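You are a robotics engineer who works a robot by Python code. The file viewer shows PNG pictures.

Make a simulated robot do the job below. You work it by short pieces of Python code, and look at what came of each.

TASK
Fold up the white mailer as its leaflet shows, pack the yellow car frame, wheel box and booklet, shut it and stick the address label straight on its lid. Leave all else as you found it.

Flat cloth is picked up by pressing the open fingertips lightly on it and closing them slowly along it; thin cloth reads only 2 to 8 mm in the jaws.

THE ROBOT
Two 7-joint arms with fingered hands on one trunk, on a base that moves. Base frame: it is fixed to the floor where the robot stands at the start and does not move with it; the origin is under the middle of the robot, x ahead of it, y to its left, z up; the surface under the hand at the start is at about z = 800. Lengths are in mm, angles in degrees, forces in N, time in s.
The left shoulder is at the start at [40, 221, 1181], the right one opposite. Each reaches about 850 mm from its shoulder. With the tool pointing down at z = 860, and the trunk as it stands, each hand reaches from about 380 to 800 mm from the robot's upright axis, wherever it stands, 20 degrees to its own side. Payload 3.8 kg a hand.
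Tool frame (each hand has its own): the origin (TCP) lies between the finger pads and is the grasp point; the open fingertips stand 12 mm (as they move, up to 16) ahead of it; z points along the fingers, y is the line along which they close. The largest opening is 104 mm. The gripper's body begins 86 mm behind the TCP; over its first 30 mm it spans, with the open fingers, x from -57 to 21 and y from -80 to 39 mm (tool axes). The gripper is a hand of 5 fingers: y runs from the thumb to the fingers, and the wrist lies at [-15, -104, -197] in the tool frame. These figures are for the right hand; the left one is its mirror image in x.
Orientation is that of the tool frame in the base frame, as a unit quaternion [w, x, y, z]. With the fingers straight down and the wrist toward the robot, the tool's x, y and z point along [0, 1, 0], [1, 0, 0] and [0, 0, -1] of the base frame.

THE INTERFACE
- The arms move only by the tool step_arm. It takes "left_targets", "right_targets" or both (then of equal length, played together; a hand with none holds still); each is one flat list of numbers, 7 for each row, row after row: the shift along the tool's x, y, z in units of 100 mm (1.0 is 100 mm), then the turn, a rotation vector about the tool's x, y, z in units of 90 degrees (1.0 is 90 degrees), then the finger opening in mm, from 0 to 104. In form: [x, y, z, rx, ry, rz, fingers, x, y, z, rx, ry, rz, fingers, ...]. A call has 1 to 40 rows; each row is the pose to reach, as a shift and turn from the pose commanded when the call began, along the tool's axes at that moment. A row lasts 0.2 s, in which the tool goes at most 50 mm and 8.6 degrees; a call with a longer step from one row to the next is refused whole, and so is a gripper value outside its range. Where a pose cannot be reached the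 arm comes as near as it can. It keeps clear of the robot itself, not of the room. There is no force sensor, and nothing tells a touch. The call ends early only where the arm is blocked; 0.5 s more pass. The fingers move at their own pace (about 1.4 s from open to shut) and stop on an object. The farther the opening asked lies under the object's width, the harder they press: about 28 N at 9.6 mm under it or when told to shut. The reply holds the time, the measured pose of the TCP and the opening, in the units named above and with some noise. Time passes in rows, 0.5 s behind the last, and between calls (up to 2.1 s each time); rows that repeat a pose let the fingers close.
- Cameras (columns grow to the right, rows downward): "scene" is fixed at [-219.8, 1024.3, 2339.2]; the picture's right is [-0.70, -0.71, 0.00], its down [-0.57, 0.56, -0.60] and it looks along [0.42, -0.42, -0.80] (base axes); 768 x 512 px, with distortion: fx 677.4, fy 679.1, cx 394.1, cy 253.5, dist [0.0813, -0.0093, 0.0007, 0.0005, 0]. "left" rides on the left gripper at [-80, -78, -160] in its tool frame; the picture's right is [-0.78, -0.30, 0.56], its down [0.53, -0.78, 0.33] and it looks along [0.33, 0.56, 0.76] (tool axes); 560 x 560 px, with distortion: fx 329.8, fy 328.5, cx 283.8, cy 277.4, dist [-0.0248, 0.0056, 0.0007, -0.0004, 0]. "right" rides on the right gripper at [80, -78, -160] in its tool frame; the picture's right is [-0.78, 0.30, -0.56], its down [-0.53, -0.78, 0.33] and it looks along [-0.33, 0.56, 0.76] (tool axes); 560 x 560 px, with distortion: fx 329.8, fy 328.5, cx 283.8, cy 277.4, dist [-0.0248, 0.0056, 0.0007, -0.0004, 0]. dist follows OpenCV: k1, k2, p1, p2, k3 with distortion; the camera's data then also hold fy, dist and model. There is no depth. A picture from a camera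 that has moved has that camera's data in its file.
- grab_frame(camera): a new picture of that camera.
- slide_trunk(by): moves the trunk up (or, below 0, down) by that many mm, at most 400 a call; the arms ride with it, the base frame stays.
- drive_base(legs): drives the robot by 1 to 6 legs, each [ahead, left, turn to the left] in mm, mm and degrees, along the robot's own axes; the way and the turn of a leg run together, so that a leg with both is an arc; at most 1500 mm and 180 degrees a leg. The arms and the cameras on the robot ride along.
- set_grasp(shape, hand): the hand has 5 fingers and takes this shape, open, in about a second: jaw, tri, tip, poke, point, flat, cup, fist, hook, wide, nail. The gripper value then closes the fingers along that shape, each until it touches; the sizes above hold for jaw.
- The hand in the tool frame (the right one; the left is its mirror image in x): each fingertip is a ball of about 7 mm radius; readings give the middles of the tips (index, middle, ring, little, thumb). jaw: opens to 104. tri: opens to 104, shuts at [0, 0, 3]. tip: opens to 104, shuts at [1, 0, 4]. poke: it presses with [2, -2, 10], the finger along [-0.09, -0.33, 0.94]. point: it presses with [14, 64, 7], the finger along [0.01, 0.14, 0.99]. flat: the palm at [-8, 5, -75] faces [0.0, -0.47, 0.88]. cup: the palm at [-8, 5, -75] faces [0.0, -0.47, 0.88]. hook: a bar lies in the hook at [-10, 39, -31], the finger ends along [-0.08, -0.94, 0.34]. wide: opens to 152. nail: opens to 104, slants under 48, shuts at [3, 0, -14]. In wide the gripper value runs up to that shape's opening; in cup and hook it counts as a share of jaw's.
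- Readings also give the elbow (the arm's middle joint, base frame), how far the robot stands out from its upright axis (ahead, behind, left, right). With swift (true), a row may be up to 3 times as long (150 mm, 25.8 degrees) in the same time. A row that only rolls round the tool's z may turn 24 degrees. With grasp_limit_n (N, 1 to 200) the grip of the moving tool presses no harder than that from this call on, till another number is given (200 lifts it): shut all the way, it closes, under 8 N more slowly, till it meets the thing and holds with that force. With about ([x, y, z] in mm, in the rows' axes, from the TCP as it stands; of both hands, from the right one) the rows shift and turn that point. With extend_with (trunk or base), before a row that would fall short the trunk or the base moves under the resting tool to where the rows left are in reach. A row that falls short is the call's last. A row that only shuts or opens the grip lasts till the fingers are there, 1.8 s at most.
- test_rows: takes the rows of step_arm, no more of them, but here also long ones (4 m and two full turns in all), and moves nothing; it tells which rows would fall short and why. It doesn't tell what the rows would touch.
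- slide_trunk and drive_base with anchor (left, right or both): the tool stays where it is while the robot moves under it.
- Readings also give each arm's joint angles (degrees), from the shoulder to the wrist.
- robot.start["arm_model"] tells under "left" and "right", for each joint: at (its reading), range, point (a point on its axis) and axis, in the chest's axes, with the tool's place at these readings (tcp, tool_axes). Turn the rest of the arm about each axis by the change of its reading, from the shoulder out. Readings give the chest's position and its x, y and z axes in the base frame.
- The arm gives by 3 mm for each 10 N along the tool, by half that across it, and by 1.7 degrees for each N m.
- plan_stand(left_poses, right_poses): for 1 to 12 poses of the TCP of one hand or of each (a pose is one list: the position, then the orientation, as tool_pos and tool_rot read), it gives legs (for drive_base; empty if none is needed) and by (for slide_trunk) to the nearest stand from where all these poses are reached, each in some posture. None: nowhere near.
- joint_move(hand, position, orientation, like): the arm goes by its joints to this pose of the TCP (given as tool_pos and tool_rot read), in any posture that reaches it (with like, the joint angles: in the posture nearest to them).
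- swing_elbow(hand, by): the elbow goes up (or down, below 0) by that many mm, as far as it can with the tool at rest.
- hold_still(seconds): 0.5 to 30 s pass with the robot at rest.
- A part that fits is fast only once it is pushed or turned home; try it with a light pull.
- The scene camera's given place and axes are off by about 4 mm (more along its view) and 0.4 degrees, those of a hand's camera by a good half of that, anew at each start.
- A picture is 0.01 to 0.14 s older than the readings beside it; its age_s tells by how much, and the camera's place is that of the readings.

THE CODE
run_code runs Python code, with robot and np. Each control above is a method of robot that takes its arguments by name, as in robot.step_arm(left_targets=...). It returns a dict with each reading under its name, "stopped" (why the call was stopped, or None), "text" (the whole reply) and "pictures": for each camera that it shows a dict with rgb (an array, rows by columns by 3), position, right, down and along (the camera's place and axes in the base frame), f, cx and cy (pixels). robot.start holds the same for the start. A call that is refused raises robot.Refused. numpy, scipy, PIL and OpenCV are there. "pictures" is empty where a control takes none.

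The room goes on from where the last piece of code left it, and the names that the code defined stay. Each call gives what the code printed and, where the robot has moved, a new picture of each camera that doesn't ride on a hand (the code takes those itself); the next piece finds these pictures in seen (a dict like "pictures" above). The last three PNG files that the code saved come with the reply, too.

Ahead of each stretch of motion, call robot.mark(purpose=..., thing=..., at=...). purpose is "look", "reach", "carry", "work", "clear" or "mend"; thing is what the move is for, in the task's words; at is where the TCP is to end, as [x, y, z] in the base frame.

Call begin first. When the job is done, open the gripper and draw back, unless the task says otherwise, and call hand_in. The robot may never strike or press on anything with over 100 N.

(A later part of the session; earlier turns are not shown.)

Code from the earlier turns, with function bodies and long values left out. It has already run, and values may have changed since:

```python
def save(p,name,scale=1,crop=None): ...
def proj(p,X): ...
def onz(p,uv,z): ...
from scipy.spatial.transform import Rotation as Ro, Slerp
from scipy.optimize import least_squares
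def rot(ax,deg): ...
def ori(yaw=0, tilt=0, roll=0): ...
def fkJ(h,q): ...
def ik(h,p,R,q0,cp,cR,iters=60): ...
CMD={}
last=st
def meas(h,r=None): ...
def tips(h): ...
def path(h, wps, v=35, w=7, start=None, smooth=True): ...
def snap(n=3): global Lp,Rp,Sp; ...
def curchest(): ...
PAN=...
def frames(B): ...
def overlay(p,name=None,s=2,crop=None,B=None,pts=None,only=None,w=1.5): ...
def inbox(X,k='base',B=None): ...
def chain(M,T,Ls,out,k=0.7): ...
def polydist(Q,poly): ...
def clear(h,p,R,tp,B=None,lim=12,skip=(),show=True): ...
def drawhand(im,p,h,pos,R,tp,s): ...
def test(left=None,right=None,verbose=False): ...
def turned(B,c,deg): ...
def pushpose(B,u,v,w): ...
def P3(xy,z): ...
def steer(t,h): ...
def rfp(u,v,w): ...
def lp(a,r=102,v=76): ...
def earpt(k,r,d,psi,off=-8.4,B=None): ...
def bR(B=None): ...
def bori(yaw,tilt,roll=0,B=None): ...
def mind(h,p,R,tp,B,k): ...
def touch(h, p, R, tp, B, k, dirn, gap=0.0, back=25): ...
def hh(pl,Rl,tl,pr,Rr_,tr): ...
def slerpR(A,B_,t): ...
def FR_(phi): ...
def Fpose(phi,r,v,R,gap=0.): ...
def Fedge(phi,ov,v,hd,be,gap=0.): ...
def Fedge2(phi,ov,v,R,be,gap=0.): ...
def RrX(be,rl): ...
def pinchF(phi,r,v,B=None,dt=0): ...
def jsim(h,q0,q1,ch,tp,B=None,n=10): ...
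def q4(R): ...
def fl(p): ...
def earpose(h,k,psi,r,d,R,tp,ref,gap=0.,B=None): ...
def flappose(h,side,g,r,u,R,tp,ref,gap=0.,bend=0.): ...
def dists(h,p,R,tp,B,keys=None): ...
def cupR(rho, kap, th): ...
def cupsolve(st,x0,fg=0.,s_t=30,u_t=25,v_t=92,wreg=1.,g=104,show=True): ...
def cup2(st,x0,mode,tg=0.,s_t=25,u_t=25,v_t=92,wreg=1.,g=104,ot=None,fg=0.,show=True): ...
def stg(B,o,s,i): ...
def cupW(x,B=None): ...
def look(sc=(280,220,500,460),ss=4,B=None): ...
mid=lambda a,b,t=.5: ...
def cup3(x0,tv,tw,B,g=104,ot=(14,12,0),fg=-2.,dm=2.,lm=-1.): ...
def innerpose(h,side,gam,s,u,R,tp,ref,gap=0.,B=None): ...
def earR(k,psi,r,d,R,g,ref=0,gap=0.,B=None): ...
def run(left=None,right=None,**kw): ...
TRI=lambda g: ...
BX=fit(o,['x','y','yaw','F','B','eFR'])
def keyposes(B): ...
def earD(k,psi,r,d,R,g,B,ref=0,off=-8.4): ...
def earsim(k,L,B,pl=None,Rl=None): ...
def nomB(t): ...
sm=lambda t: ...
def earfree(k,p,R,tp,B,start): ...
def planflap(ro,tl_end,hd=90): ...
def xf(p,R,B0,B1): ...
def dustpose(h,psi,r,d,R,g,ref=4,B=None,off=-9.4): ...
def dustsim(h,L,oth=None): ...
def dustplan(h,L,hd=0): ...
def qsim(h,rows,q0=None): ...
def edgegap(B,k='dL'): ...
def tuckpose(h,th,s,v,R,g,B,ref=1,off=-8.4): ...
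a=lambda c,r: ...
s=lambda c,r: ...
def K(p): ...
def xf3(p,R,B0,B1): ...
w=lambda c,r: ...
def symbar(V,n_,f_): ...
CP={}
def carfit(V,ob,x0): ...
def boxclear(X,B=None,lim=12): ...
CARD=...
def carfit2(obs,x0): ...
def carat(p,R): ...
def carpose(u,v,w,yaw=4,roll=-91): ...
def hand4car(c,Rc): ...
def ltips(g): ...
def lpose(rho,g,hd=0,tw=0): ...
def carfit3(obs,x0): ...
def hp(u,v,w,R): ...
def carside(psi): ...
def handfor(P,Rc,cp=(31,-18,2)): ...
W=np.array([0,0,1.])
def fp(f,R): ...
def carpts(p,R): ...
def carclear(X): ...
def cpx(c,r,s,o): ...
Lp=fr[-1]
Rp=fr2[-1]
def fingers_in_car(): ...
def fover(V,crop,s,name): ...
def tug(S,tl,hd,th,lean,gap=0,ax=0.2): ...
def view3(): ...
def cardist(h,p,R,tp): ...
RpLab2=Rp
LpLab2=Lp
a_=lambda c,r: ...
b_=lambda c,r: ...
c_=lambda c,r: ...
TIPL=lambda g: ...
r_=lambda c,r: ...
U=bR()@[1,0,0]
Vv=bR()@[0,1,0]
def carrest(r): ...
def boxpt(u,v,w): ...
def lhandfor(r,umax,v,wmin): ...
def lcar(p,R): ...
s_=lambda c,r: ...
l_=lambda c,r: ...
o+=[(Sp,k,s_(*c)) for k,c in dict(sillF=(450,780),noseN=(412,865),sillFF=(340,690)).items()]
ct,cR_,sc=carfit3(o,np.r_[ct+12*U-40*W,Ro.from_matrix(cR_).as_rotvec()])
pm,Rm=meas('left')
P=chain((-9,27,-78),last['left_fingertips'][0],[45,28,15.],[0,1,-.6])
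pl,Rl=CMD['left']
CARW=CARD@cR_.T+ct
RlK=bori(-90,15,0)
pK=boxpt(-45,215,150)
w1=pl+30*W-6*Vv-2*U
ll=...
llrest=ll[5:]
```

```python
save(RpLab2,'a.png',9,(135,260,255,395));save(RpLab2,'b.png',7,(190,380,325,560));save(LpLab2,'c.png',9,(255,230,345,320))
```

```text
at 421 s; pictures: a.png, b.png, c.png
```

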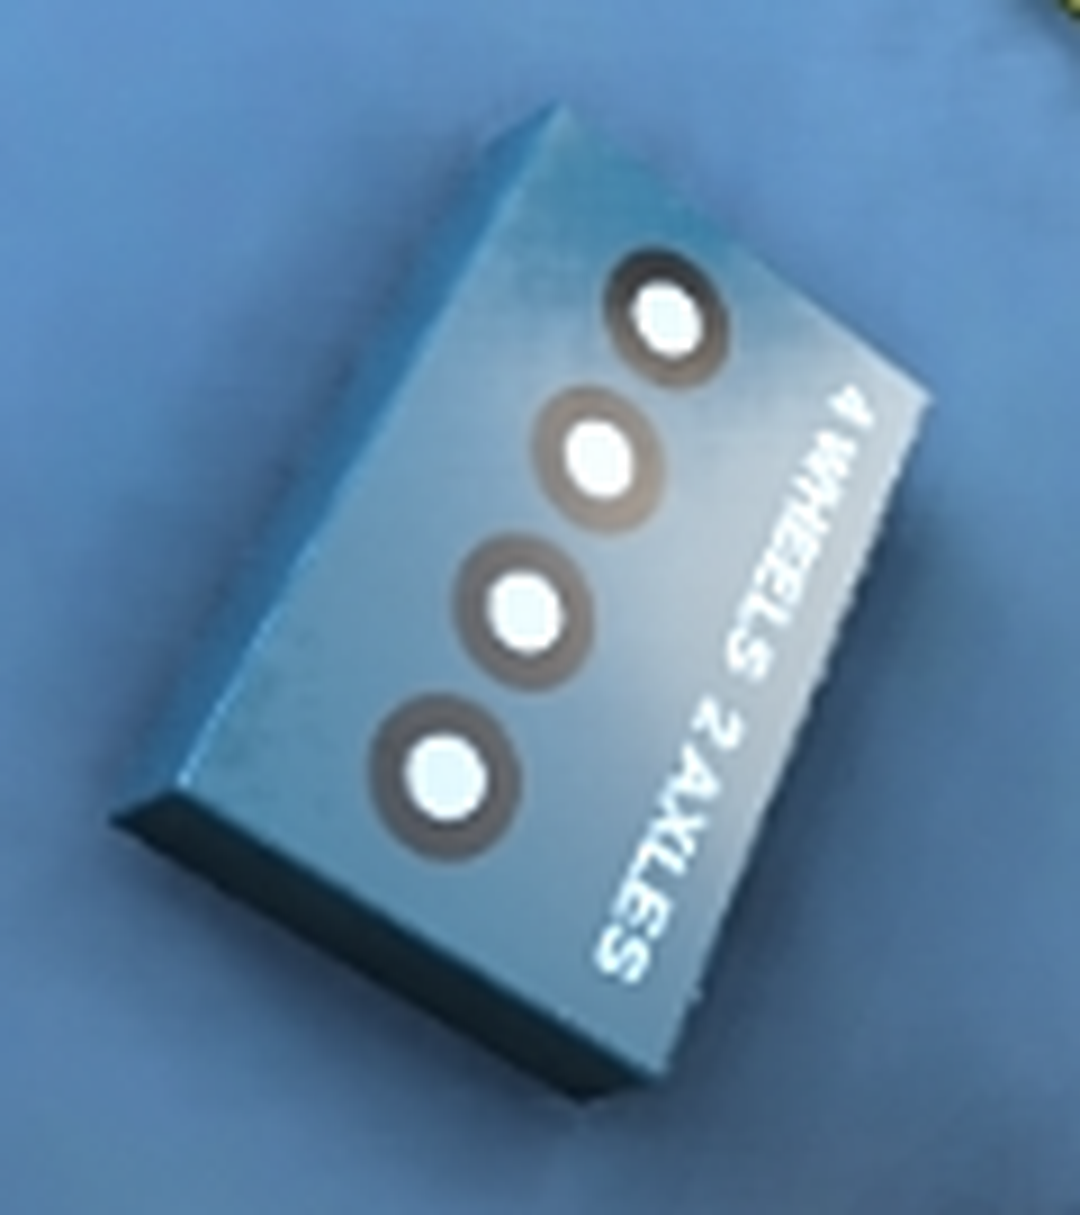

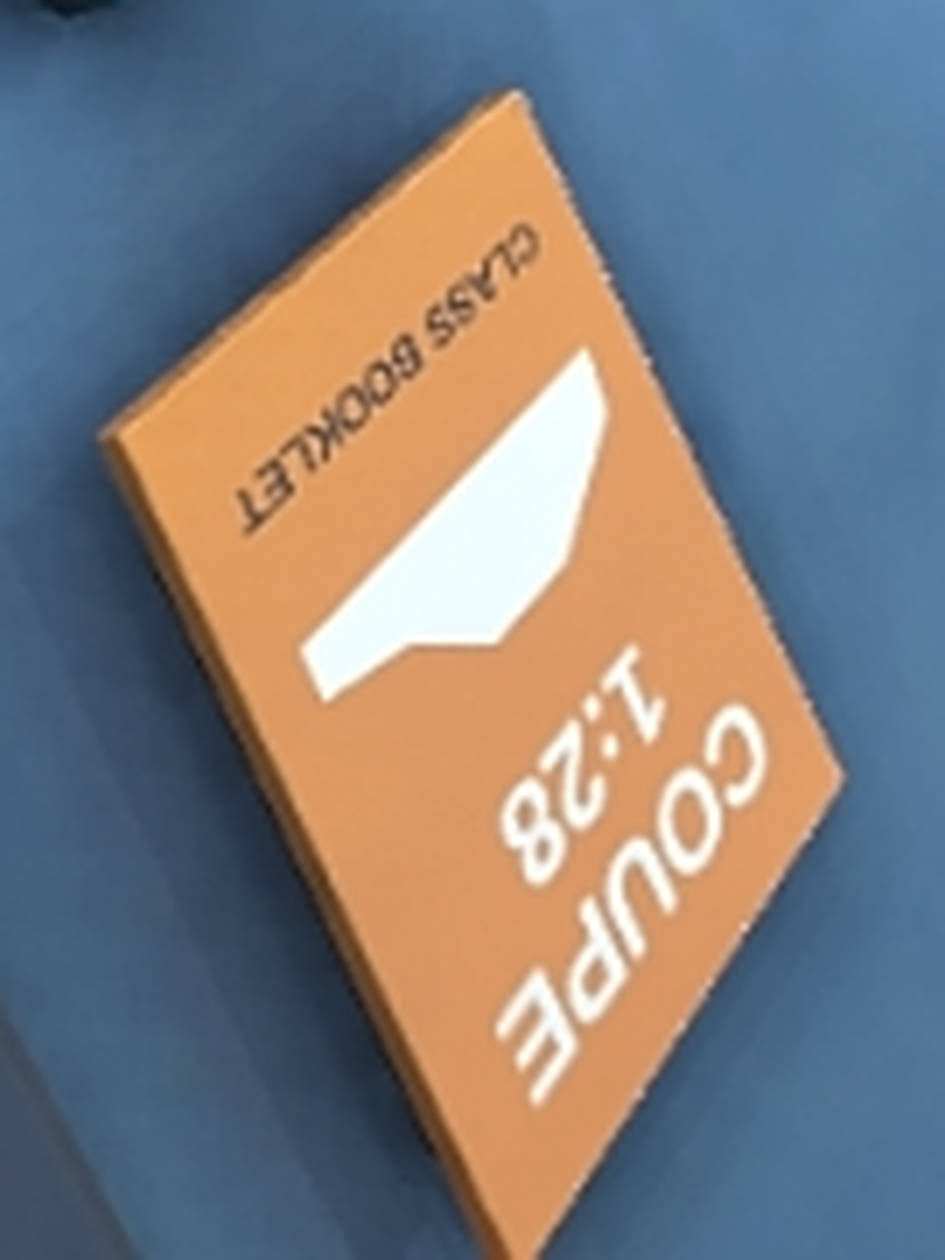

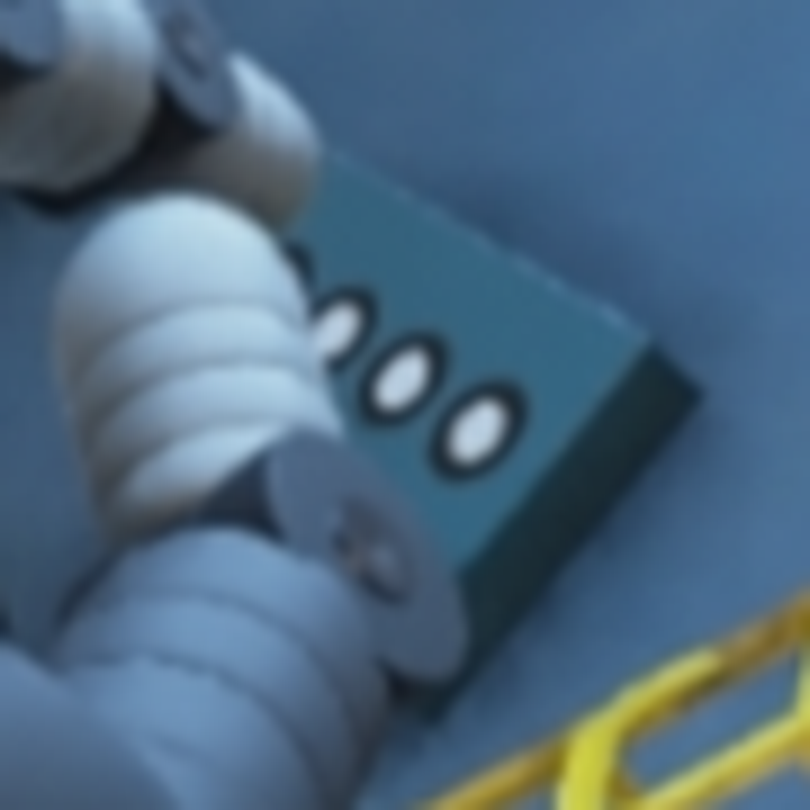

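```python
a_=lambda c,r:cpx(c,r,9,(135,260));b_=lambda c,r:cpx(c,r,7,(190,380));c_=lambda c,r:cpx(c,r,9,(255,230))
obsW=[(RpLab2,(1,1,1),a_(563,100)),(RpLab2,(1,-1,1),a_(935,398)),(RpLab2,(-1,-1,1),a_(665,1075)),(RpLab2,(-1,1,1),a_(180,785)),(RpLab2,(-1,1,0),a_(108,822)),(RpLab2,(-1,-1,0),a_(580,1105)),(RpLab2,(1,1,0),a_(485,152)),
 (LpLab2,(1,1,1),c_(653,340)),(LpLab2,(1,1,0),c_(705,395)),(LpLab2,(1,-1,0),c_(432,720))]
def wb(x,s): return np.array([x[0],x[1],800+x[5]*s[2]])+rot([0,0,1],x[2])@[s[0]*x[3]/2,s[1]*x[4]/2,0]
r=least_squares(lambda x:np.concatenate([proj(V,wb(x,s__))[0]-c for V,s__,c in obsW]),[392,-27,125,84,56,16]);print(r.x,r.fun.round(1));WB=r.x
for z in (814,816): print([onz(RpLab2,b_(*c),z)[0].round(1) for c in ((522,92),(118,437),(848,775))])
ch=curchest()
for roll in (0,-10,-16):
  for tl in (0,8):
    Rg=ori(WB[2],tl,roll)
    for hdp in (90,):
        Rp_=bori(hdp,tl,roll)
        for u,v in ((-43,25),(-22,25),(-22,35)):
            pp=boxpt(u,v,10);q=ik('right',pp,Rp_,[80,20,-90,80,110,-80,-60],*ch)
            print(roll,tl,u,v,clear('right',pp,Rp_,np.array(TRI(96)),lim=22,skip=('base','table'),show=False),q[0].round(),round(q[2]),round(q[1],1))
```

```text
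[396.26 -28.13 124.84  83.94  54.32  14.14] [-0.9 -0.1 -0.5 -0.7 -0.3  0.3  0.2  0.3 -0.3 -0.2 -0.2 -0.6 -0.4 -0.8 -1.6 -0.  -0.6  0.6 -0.5  1.7]
[array([484.4,   3.2, 814. ]), array([483.5, -72.5, 814. ]), array([590.9,   4.1, 814. ])]
[array([483.7,   1.5, 816. ]), array([482.8, -73.7, 816. ]), array([589.3,   2.3, 816. ])]
0 0 -43 25 {'F': ('thenar', 13), 'iL': ('middle2', 22), 'dR': ('wrist', -10)} [ 70.   8. -77.  57.  96. -62. -61.] 31 0.0
0 0 -22 25 {'iL': ('middle2', 22), 'dR': ('wrist', -16)} [ 71.   3. -76.  47.  97. -64. -67.] 26 0.0
0 0 -22 35 {'eFL': ('middle2', 16), 'oL': ('middle2', 19), 'iL': ('middle2', 12), 'dR': ('wrist', -6)} [ 72.   2. -76.  45.  97. -63. -66.] 25 0.0
0 8 -43 25 {'F': ('thenar', 13), 'dR': ('wrist', -23)} [ 66.  10. -73.  57. 101. -61. -68.] 33 0.0
0 8 -22 25 {'dR': ('wrist', -43)} [ 68.   5. -71.  47. 102. -63. -73.] 28 0.0
0 8 -22 35 {'eFL': ('middle2', 18), 'oL': ('middle2', 21), 'iL': ('middle2', 14), 'dR': ('wrist', -33)} [ 68.   4. -71.  46. 102. -62. -73.] 27 0.0
-10 0 -43 25 {'F': ('thenar', -1), 'iL': ('middle2', 22), 'dR': ('wrist', 17)} [ 68.  15. -79.  70.  88. -53. -57.] 38 0.0
-10 0 -22 25 {'F': ('thenar', 20), 'iL': ('middle2', 22), 'dR': ('wrist', -1)} [ 69.  11. -78.  63.  90. -54. -62.] 34 0.0
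-10 0 -22 35 {'F': ('thenar', 19), 'eFL': ('middle2', 16), 'oL': ('middle2', 19), 'iL': ('middle2', 12), 'dR': ('wrist', 6)} [ 69.   9. -78.  62.  90. -54. -61.] 32 0.0
-10 8 -43 25 {'F': ('thenar', -1), 'dR': ('wrist', 8)} [ 64.  17. -74.  69.  95. -51. -67.] 40 0.0
-10 8 -22 25 {'F': ('thenar', 19), 'dR': ('wrist', -13)} [ 65.  13. -73.  62.  97. -53. -71.] 36 0.0
-10 8 -22 35 {'F': ('thenar', 20), 'eFL': ('middle2', 18), 'oL': ('middle2', 21), 'iL': ('middle2', 14), 'dR': ('wrist', -11)} [ 66.  11. -73.  61.  96. -53. -71.] 34 0.0
-16 0 -43 25 {'F': ('thenar', -9), 'iL': ('middle2', 22)} [ 67.  18. -80.  77.  81. -48. -54.] 41 0.0
-16 0 -22 25 {'F': ('thenar', 11), 'iL': ('middle2', 22), 'dR': ('wrist', 16)} [ 68.  14. -79.  70.  84. -49. -59.] 37 0.0
-16 0 -22 35 {'F': ('thenar', 10), 'eFL': ('middle2', 16), 'oL': ('middle2', 19), 'iL': ('middle2', 12), 'dR': ('wrist', 21)} [ 68.  13. -79.  69.  84. -48. -58.] 36 0.0
-16 8 -43 25 {'F': ('thenar', -10)} [ 63.  20. -75.  75.  90. -46. -66.] 43 0.0
-16 8 -22 25 {'F': ('thenar', 10), 'dR': ('wrist', 6)} [ 64.  16. -74.  68.  93. -48. -71.] 39 0.0
-16 8 -22 35 {'F': ('thenar', 11), 'eFL': ('middle2', 18), 'oL': ('middle2', 21), 'iL': ('middle2', 14), 'dR': ('wrist', 7)} [ 64.  15. -74.  67.  92. -47. -70.] 38 0.0
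at 421 s; pictures: none, as the robot has not moved
```

```python
RgW=ori(WB[2],0,-8);pgW=np.array([WB[0],WB[1],812.5])-RgW[:,2]*0
pgW=np.array([WB[0],WB[1],809.3])-RgW@[0,0,3]
rr=path('right',[(pgW+[4,-6,50],RgW,104,25),(pgW+[0,0,22],RgW,104,16)],v=25,w=6)
ll=llrest
print(len(ll),len(rr),qsim('right',rr),min(hh(*ll[i][:2],TIPL(24),*rr[min(i,len(rr)-1)][:2],np.array(TRI(104))) for i in range(len(ll))))
ok=test(ll,rr)
robot.mark(purpose='reach',thing='wheel box',at=pgW.round().tolist())
rr=[(*CMD['right'],104)]*(len(ll)-len(rr))+rr
if ok: print(run(ll,rr))
snap(1);snap(3)
save(Lp,'l.png',2);save(Rp,'r.png',3,(100,150,420,520))
print(last['right_fingertips'])
```

```text
14 5 ('emax 0 mmin 21 dq 5', array([  69.,   64.,  -78.,   81.,  118.,  -83., -118.])) (203, 'camera', 'middle1')
left 14 rows: every row is in reach
right 5 rows: every row is in reach
t 424.1 stopped None base [-52.0, 281.6, 0.7] chest [-47.0, 284.7, 1183.1]
  left [431.1 564.4 951. ] dev [-0.5   1.82 -0.3 ] 0.4deg open 23.4 q [  97.   72. -102.   88.  144.  -64.  -84.] elb [ 103.  775. 1176.]
  right [395.1 -26.9 830.9] dev [-0.81  1.46 -3.37] 0.4deg open 101.4 q [  82.   65.  -97.   81.  126.  -79. -120.] elb [ 140. -184. 1142.]
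True
[[8.1, 58.4, 3.0], [-9.4, 60.0, 3.5], [-25.2, -6.8, -55.6], [-35.8, -7.4, -61.2], [0.6, -59.4, 1.9]]
at 424 s; pictures: scene, l.png, r.png
```

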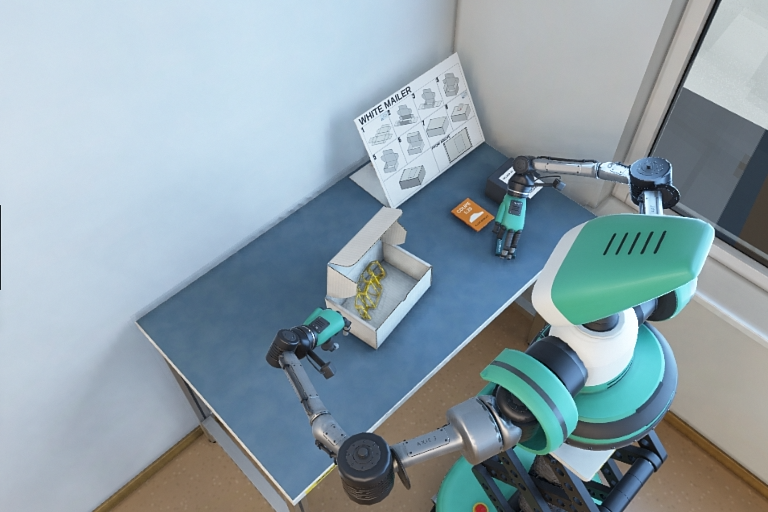

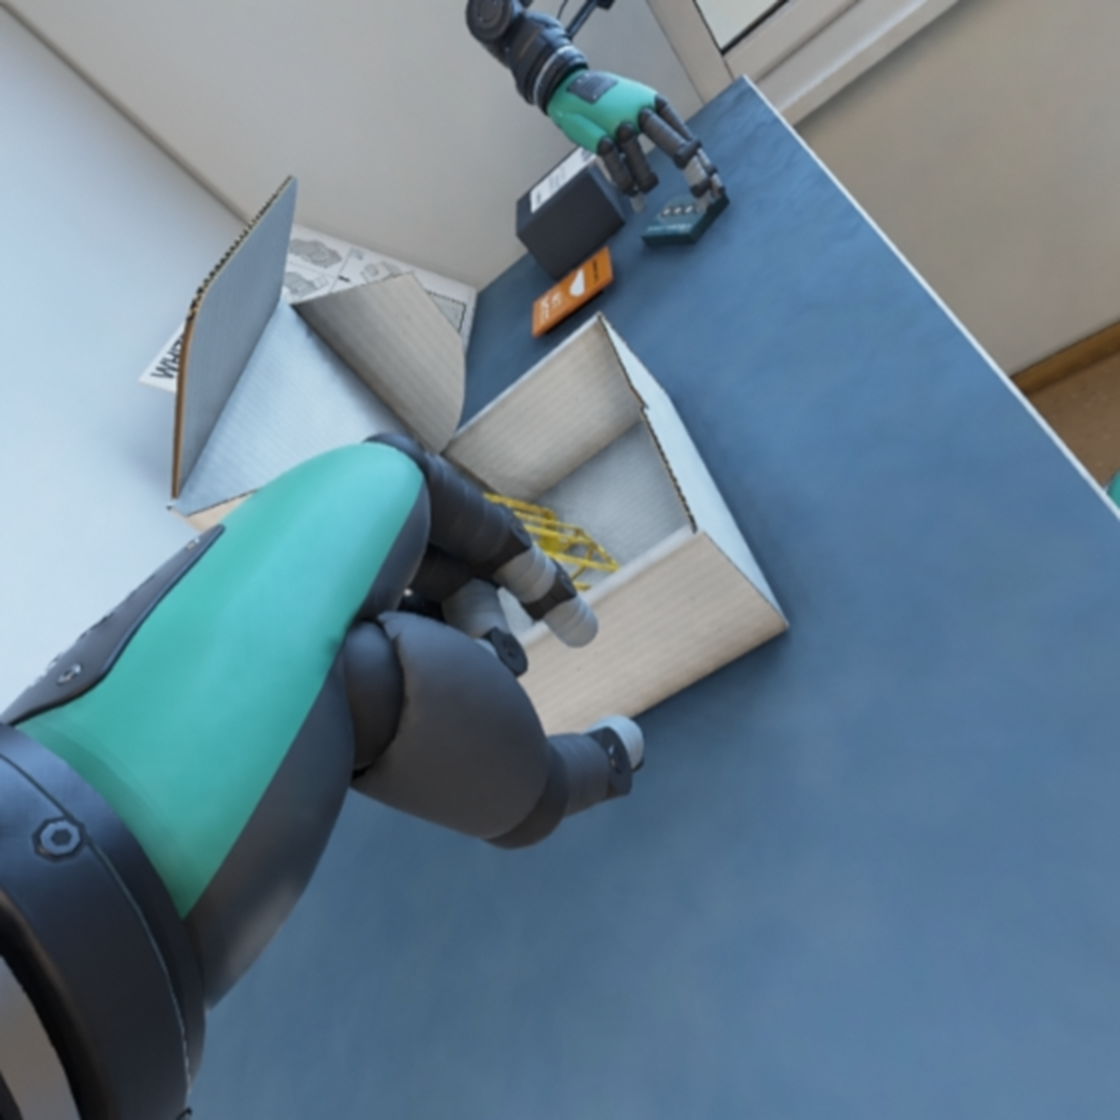

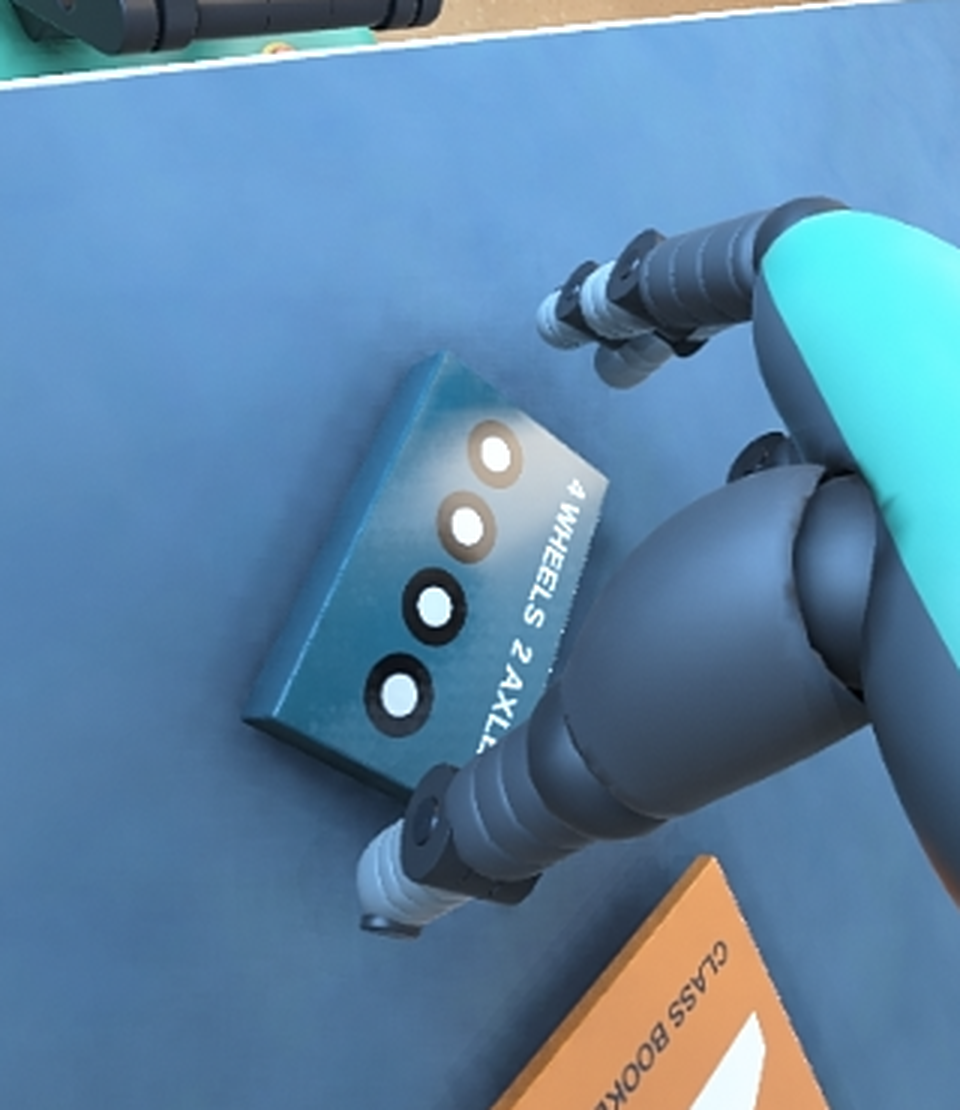

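```python
r_=lambda c,r:cpx(c,r,3,(100,150))
o2=[(Rp,(1,1,1),r_(446,350)),(Rp,(1,-1,1),r_(608,482)),(Rp,(-1,1,1),r_(275,718)),(Rp,(-1,1,0),r_(242,718)),(Rp,(1,1,0),r_(408,372))]
r=least_squares(lambda x:np.concatenate([proj(V,wb(np.r_[x,WB[3:]],s__))[0]-c for V,s__,c in o2]),WB[:3]);print(r.x,r.fun.round(1))
r=least_squares(lambda x:np.concatenate([proj(V,wb(x,s__))[0]-c for V,s__,c in o2+obsW]),WB);print(r.x,r.fun.round(1))
print(Rp['position']-meas('right')[0]-meas('right')[1]@[80,-78,-160]); RpBk=Rp
```

```text
[395.81 -29.48 124.64] [-0.2  0.5  0.7 -0.2  0.2  0.1 -0.6  0.4  0.5 -1.1]
[396.14 -28.7  124.85  83.73  54.68  13.8 ] [ 0.   0.7  1.2 -0.1  1.3 -0.2  0.8  0.1  1.1 -1.1 -1.8 -0.  -1.1 -0.4 -0.9  0.5 -0.8  0.3 -1.1 -0.2 -0.5 -0.5 -1.1 -0.8 -1.4 -0.4 -0.5 -0.  -0.6  1.3]
[-1.81 -2.08  3.6 ]
at 424 s; pictures: none, as the robot has not moved
```

```python
pgW=np.array([396.0,-29.0,809.0])-RgW@[0,0,3]
rr=path('right',[(pgW,RgW,104)],v=9)+[(pgW,RgW,g) for g in (92,84,76,70,70,70,70)]
robot.mark(purpose='reach',thing='wheel box',at=pgW.round().tolist())
print(run(None,rr,grasp_limit_n=14));print(last['right_fingertips'])
snap(1);snap(2);save(Rp,'r.png',3,(100,150,420,520))
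```

```text
t 427.0 stopped None base [-52.0, 281.6, 0.7] chest [-49.4, 282.3, 1184.2]
  left [430.9 563.6 951.1] dev [-0.7   1.02 -0.2 ] 0.2deg open 23.4 q [  97.   72. -102.   89.  143.  -64.  -83.] elb [ 103.  775. 1176.]
  right [393.8 -28.7 811.3] dev [-1.86  0.54 -0.67] 0.5deg open 83.4 q [  80.   63.  -97.   79.  126.  -77. -122.] elb [ 148. -185. 1134.]
True
[[8.2, 48.5, 4.0], [-9.0, 48.0, 4.0], [-25.6, -5.4, -64.5], [-37.6, -5.6, -71.2], [-0.6, -46.3, 4.2]]
at 427 s; pictures: scene, r.png
```

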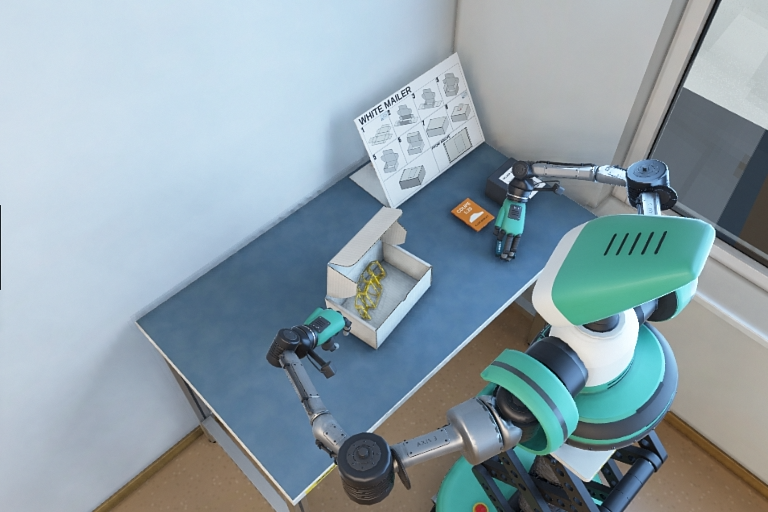

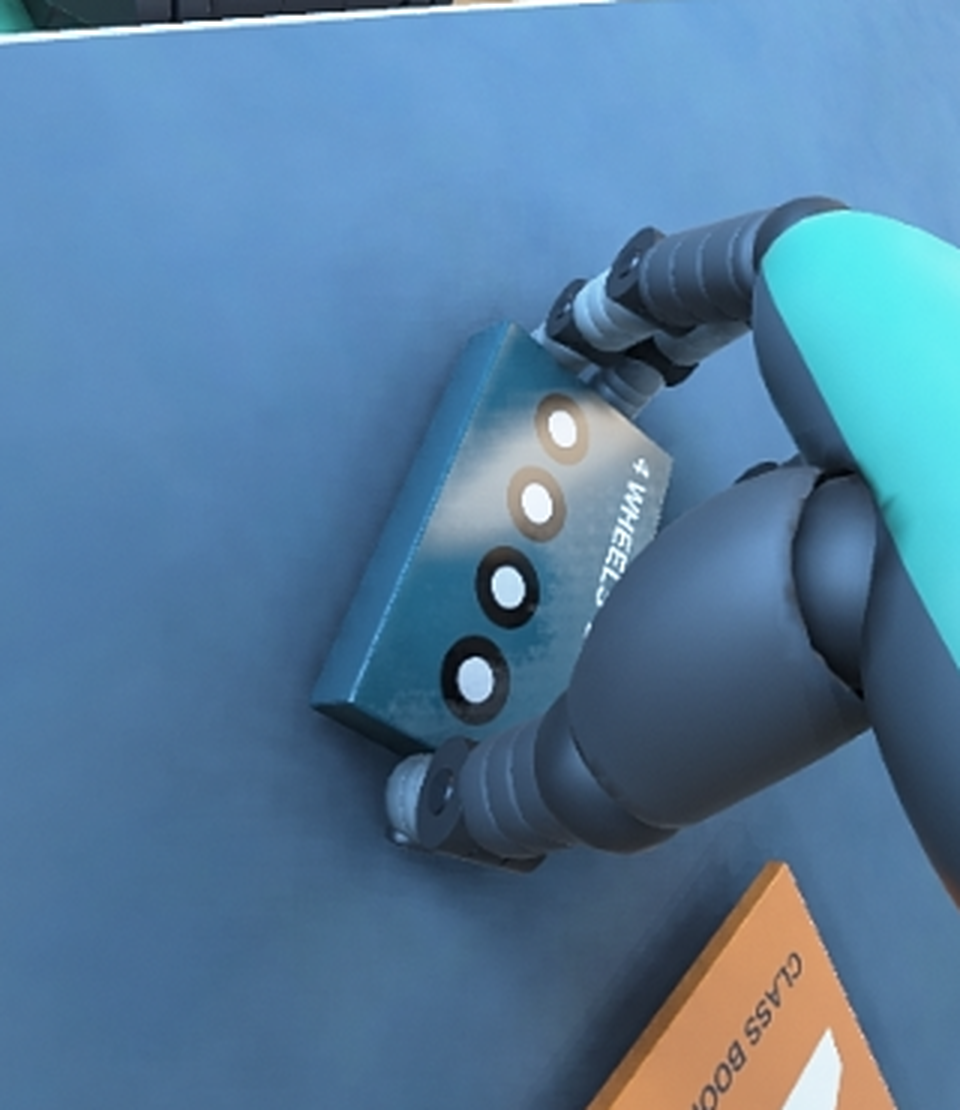

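```python
pm,Rm=meas('right');tR=np.array(last['right_fingertips'])
wbP=np.array([wb(np.r_[396,-29,124.8,83.8,54.6,14],(a1,b1,c1)) for a1 in (-1,0,1) for b1 in (-1,0,1) for c1 in (0,1)])
wbT=(wbP-pm)@Rm
def armclear(h,rows,q0=None,B=None):
    q=np.array(q0 if q0 is not None else last[h+'_joint angles']);cp,cR=curchest();T=frames(B or BX);out=[]
    for p,R,g in rows:
        q,e,m,P=ik(h,p,R,q,cp,cR,iters=16);A=fkJ(h,q)[2]@cR.T
        S_=[np.r_[P[5]+A[5]*t,38] for t in (-24,0,24)]+[np.r_[P[5]+(P[3]-P[5])*t,33] for t in np.linspace(.1,.9,12)];S_=np.array(S_)
        o_={}
        for k in PAN:
            d=(polydist((S_[:,:3]-T[k][1])@T[k][0],PAN[k][3])-S_[:,3]-1.4).min()
            if d<25:o_[k]=round(float(d))
        out.append(o_)
    return out
def wbpose(u,v,w,hd,tl,rl):
    R=bori(hd,tl,rl);X=wbT@R.T;c=X.mean(0);return boxpt(u-c@U,v-c@Vv,w-(X@W).min()),R
pr,Rr=CMD['right']
wR=[(pr+[0,4,35],Rr,70,18),(np.array([385,110,925.]),ori(110,0,-14)),(*wbpose(-100,-10,112,92,-3,-16),70),(*wbpose(-46,20,100,90,-4,-14),70,26),(*wbpose(-42,22,45,90,-6,-11),70,22),(*wbpose(-41,22,3,90,-7,-8),70,14),(*wbpose(-17,22,3,90,-7,-9),70,8)]
rr=path('right',wR,v=38,w=7)
ac=armclear('right',rr)
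def cd2(X): return round(float(np.linalg.norm(X[:,None]-CARW[None],axis=2).min()))
for x,a1 in zip(rr,ac):
    X=wbT@x[1].T+x[0];print(inbox(x[0]).round(),carclear(X),cd2(X),clear('right',x[0],x[1],tR,lim=20,skip=('table',),show=False),a1,cardist('right',x[0],x[1],tR),hh(*CMD['left'],TIPL(24),x[0],x[1],tR)[0])
print(qsim('right',rr));test(None,rr)
```

```text
[-174. -362.   29.] {} 316 {} {} (324, 'middle2') 511
[-174. -358.   46.] {} 314 {} {} (323, 'middle2') 504
[-171. -326.   65.] {} 289 {} {} (298, 'middle3') 468
[-168. -293.   84.] {} 267 {} {} (277, 'middle3') 433
[-166. -260.  103.] {} 249 {} {} (260, 'middle3') 397
[-163. -227.  122.] {} 236 {} {} (247, 'middle3') 362
[-153. -191.  125.] {} 213 {} {} (225, 'middle3') 324
[-143. -155.  125.] {} 193 {} {} (203, 'middle3') 285
[-133. -118.  126.] {} 169 {} {} (182, 'middle3') 247
[-123.  -82.  127.] {} 148 {} {} (160, 'middle3') 208
[-113.  -45.  128.] {} 128 {} {} (139, 'middle3') 170
[-102.   -9.  129.] {} 110 {} {} (122, 'middle3') 132
[-80.   4. 124.] {'F': 23} 86 {'F': ('index3', 20)} {} (98, 'middle3') 112
[-58.  16. 119.] {'F': 14} 63 {'F': ('index3', 20)} {} (74, 'middle3') 96
[-47.  22. 105.] {'F': 11} 44 {} {'tuck': 20} (55, 'middle3') 92
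[-45.  23.  83.] {'F': 10} 32 {'F': ('index2', 17)} {'tuck': 11} (43, 'middle3') 98
[-44.  24.  62.] {'F': 11} 22 {'F': ('index1', 13)} {'tuck': 11} (32, 'middle3') 108
[-43.  24.  48.] {'F': 11} 16 {'F': ('index1', 11)} {'tuck': 15} (26, 'middle3') 115
[-43.  24.  34.] {'base': 17, 'F': 11} 9 {'base': ('index3', 14), 'F': ('thenar', 6)} {'tuck': 22, 'dR': 21} (20, 'middle3') 121
[-43.  24.  20.] {'base': 3, 'F': 11} 8 {'base': ('index3', 0), 'F': ('thenar', 5)} {'dR': 13} (15, 'middle3') 128
[-35.  24.  20.] {'base': 3, 'F': 19} 7 {'base': ('index3', 0), 'F': ('thenar', 12)} {'dR': 9} (7, 'middle3') 128
[-27.  24.  20.] {'base': 3} 4 {'base': ('index3', 0), 'F': ('thenar', 19)} {'dR': 5} (-1, 'middle3') 128
[-19.  24.  20.] {'base': 3} 7 {'base': ('index3', 1), 'tuck': ('wrist', 19)} {'tuck': 23, 'dR': 3} (-4, 'middle3') 129
('emax 0 mmin 31 dq 9', array([ 73.,   8., -80.,  61.,  85., -59., -55.]))
right 23 rows: every row is in reach
at 427 s; pictures: scene
```

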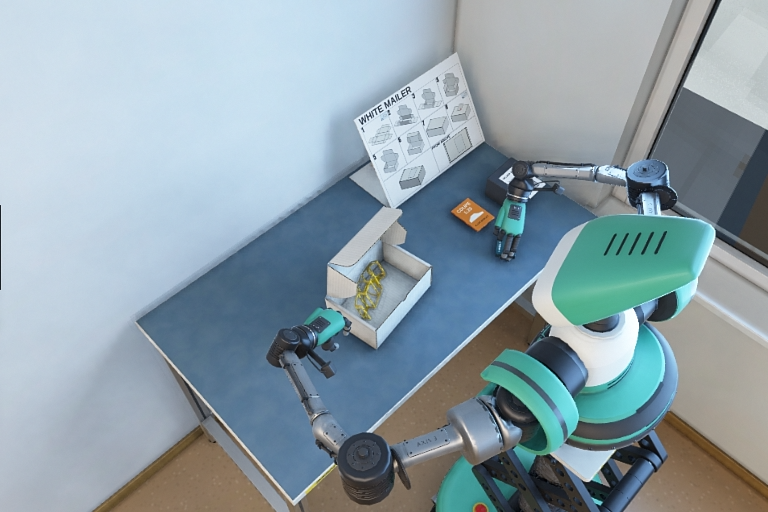

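```python
robot.mark(purpose='carry',thing='wheel box',at=rr[-1][0].round().tolist())
print(run(None,rr[:17]));print(last['right_fingertips'])
snap(1);snap(3)
overlay(Lp,'l.png',s=3,crop=(60,0,460,400));overlay(Rp,'r.png',s=2);save(Sp,'s.png',7,(310,195,470,355))
```

```text
t 431.5 stopped None base [-52.0, 281.6, 0.7] chest [-49.5, 283.5, 1184.8]
  left [431.2 563.5 950.9] dev [-0.4   0.92 -0.4 ] 0.2deg open 23.4 q [  97.   72. -102.   88.  144.  -64.  -83.] elb [ 104.  774. 1177.]
  right [463.4 374.5 862.7] dev [ 0.33  0.32 -0.1 ] 0.3deg open 83.3 q [ 89.  15. -99.  76. 100. -47. -46.] elb [ 280.   17. 1142.]
True
[[8.2, 48.5, 4.0], [-9.0, 48.0, 4.0], [-25.6, -5.4, -64.5], [-37.6, -5.6, -71.2], [0.7, -46.7, 4.3]]
at 432 s; pictures: scene, l.png, r.png, s.png
```

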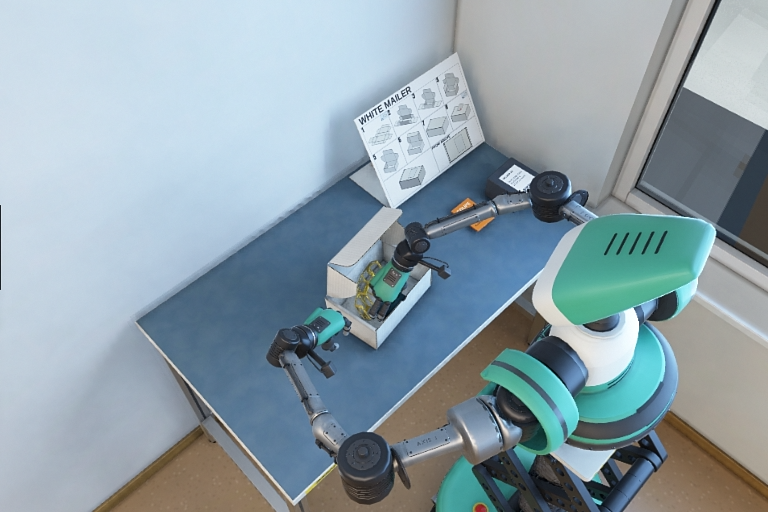

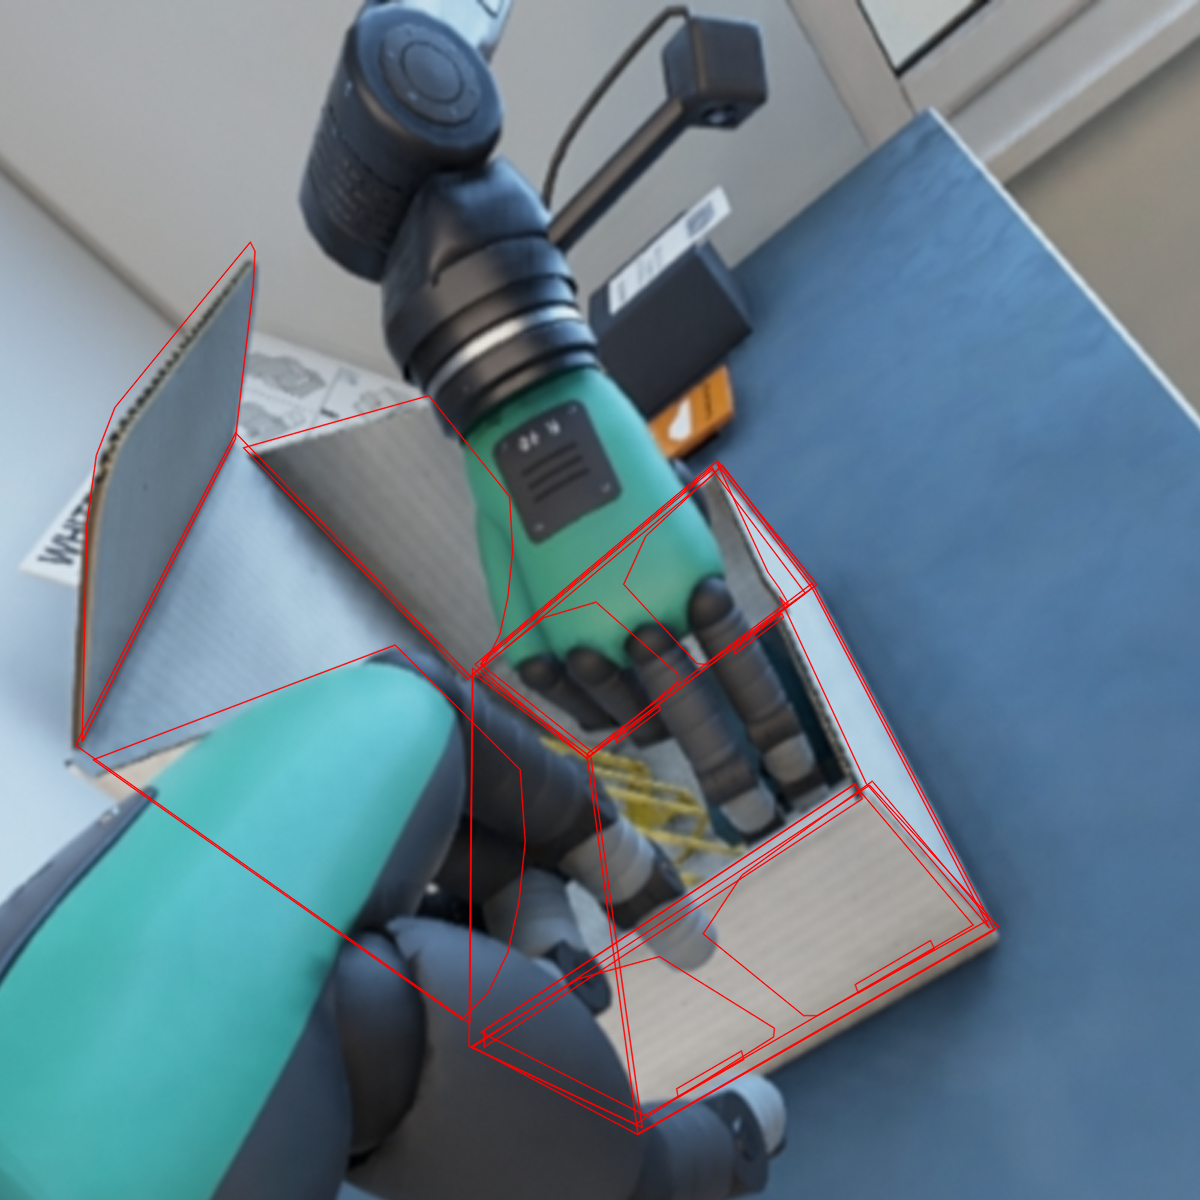

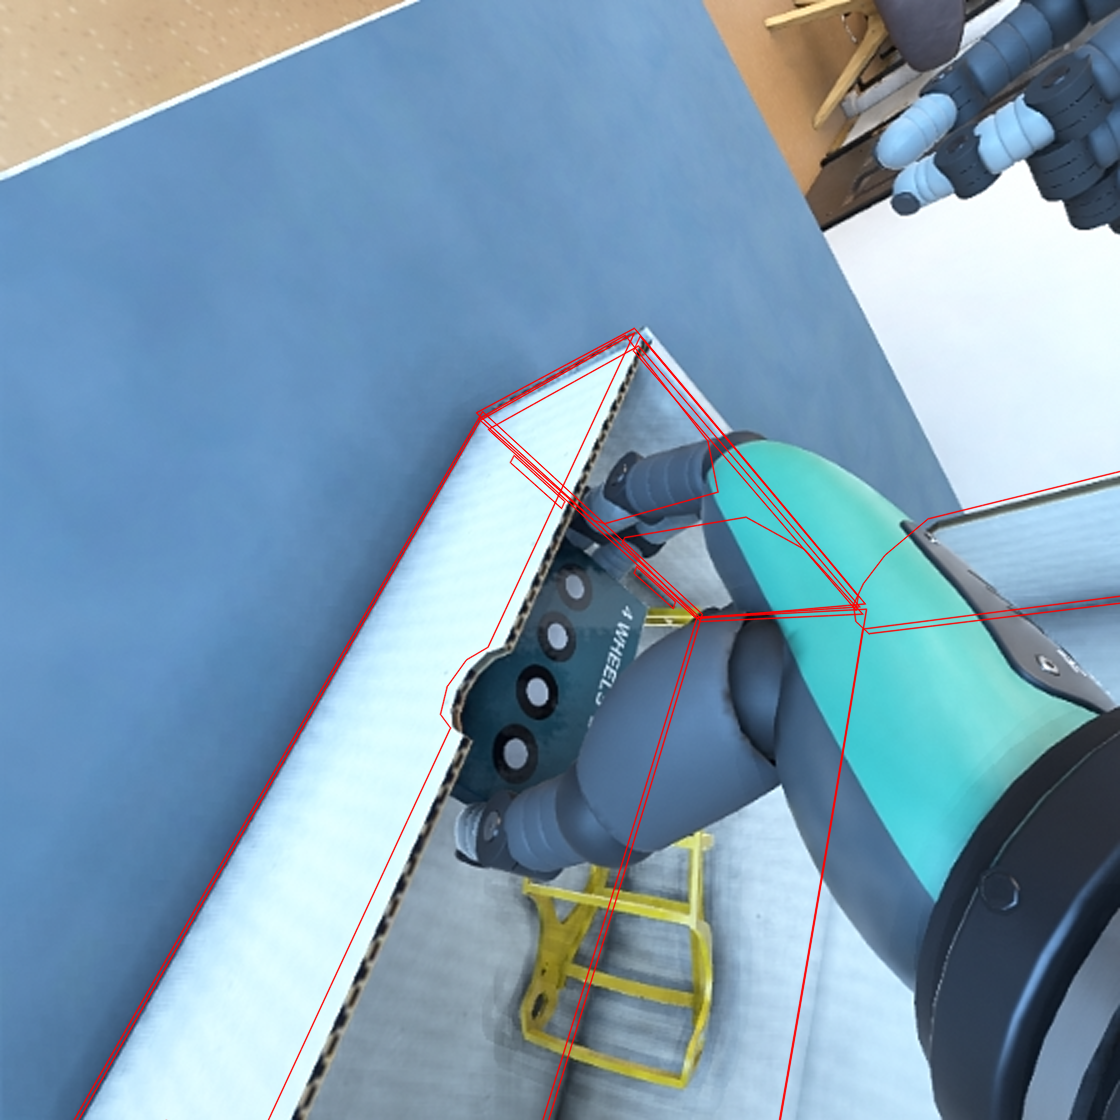

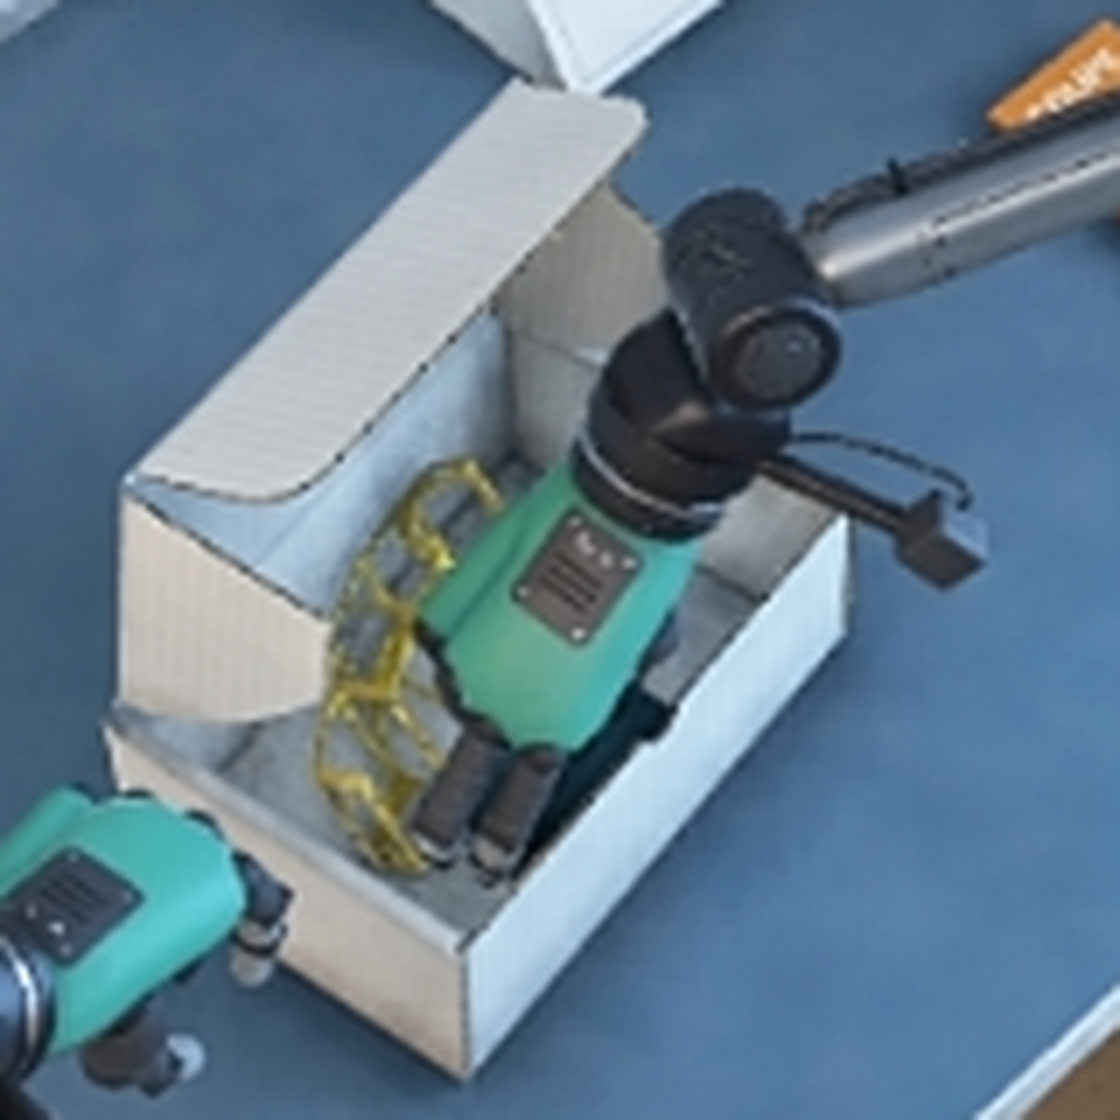

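```python
rr=path('right',[(*wbpose(-39,20,18,90,-6,-8),70,14),(*wbpose(-38,20,4,90,-6,-7),70,8),(*wbpose(-17,20,3.5,90,-6,-9),70,7)])
robot.mark(purpose='carry',thing='wheel box',at=rr[-1][0].round().tolist())
print(run(None,rr));print(last['right_fingertips'])
snap(1);snap(3)
overlay(Lp,'l.png',s=3,crop=(60,0,460,400),only=['lid','dR','tuck','F']);save(Rp,'r.png',2);save(Sp,'s.png',7,(310,195,470,355))
```

```text
t 433.5 stopped None base [-52.0, 281.6, 0.7] chest [-48.6, 283.7, 1184.2]
  left [431.2 563.4 951. ] dev [-0.4   0.82 -0.3 ] 0.2deg open 23.4 q [  97.   72. -102.   88.  144.  -64.  -83.] elb [ 103.  774. 1176.]
  right [486.5 375.8 823.5] dev [-1.69 -0.39  2.38] 0.4deg open 84.8 q [ 84.   9. -98.  62. 104. -49. -57.] elb [ 280.   49. 1111.]
True
[[8.2, 48.5, 4.0], [-9.0, 48.0, 4.0], [-25.6, -5.4, -64.5], [-37.6, -5.6, -71.2], [-1.7, -46.3, 4.2]]
at 434 s; pictures: scene, l.png, r.png, s.png
```

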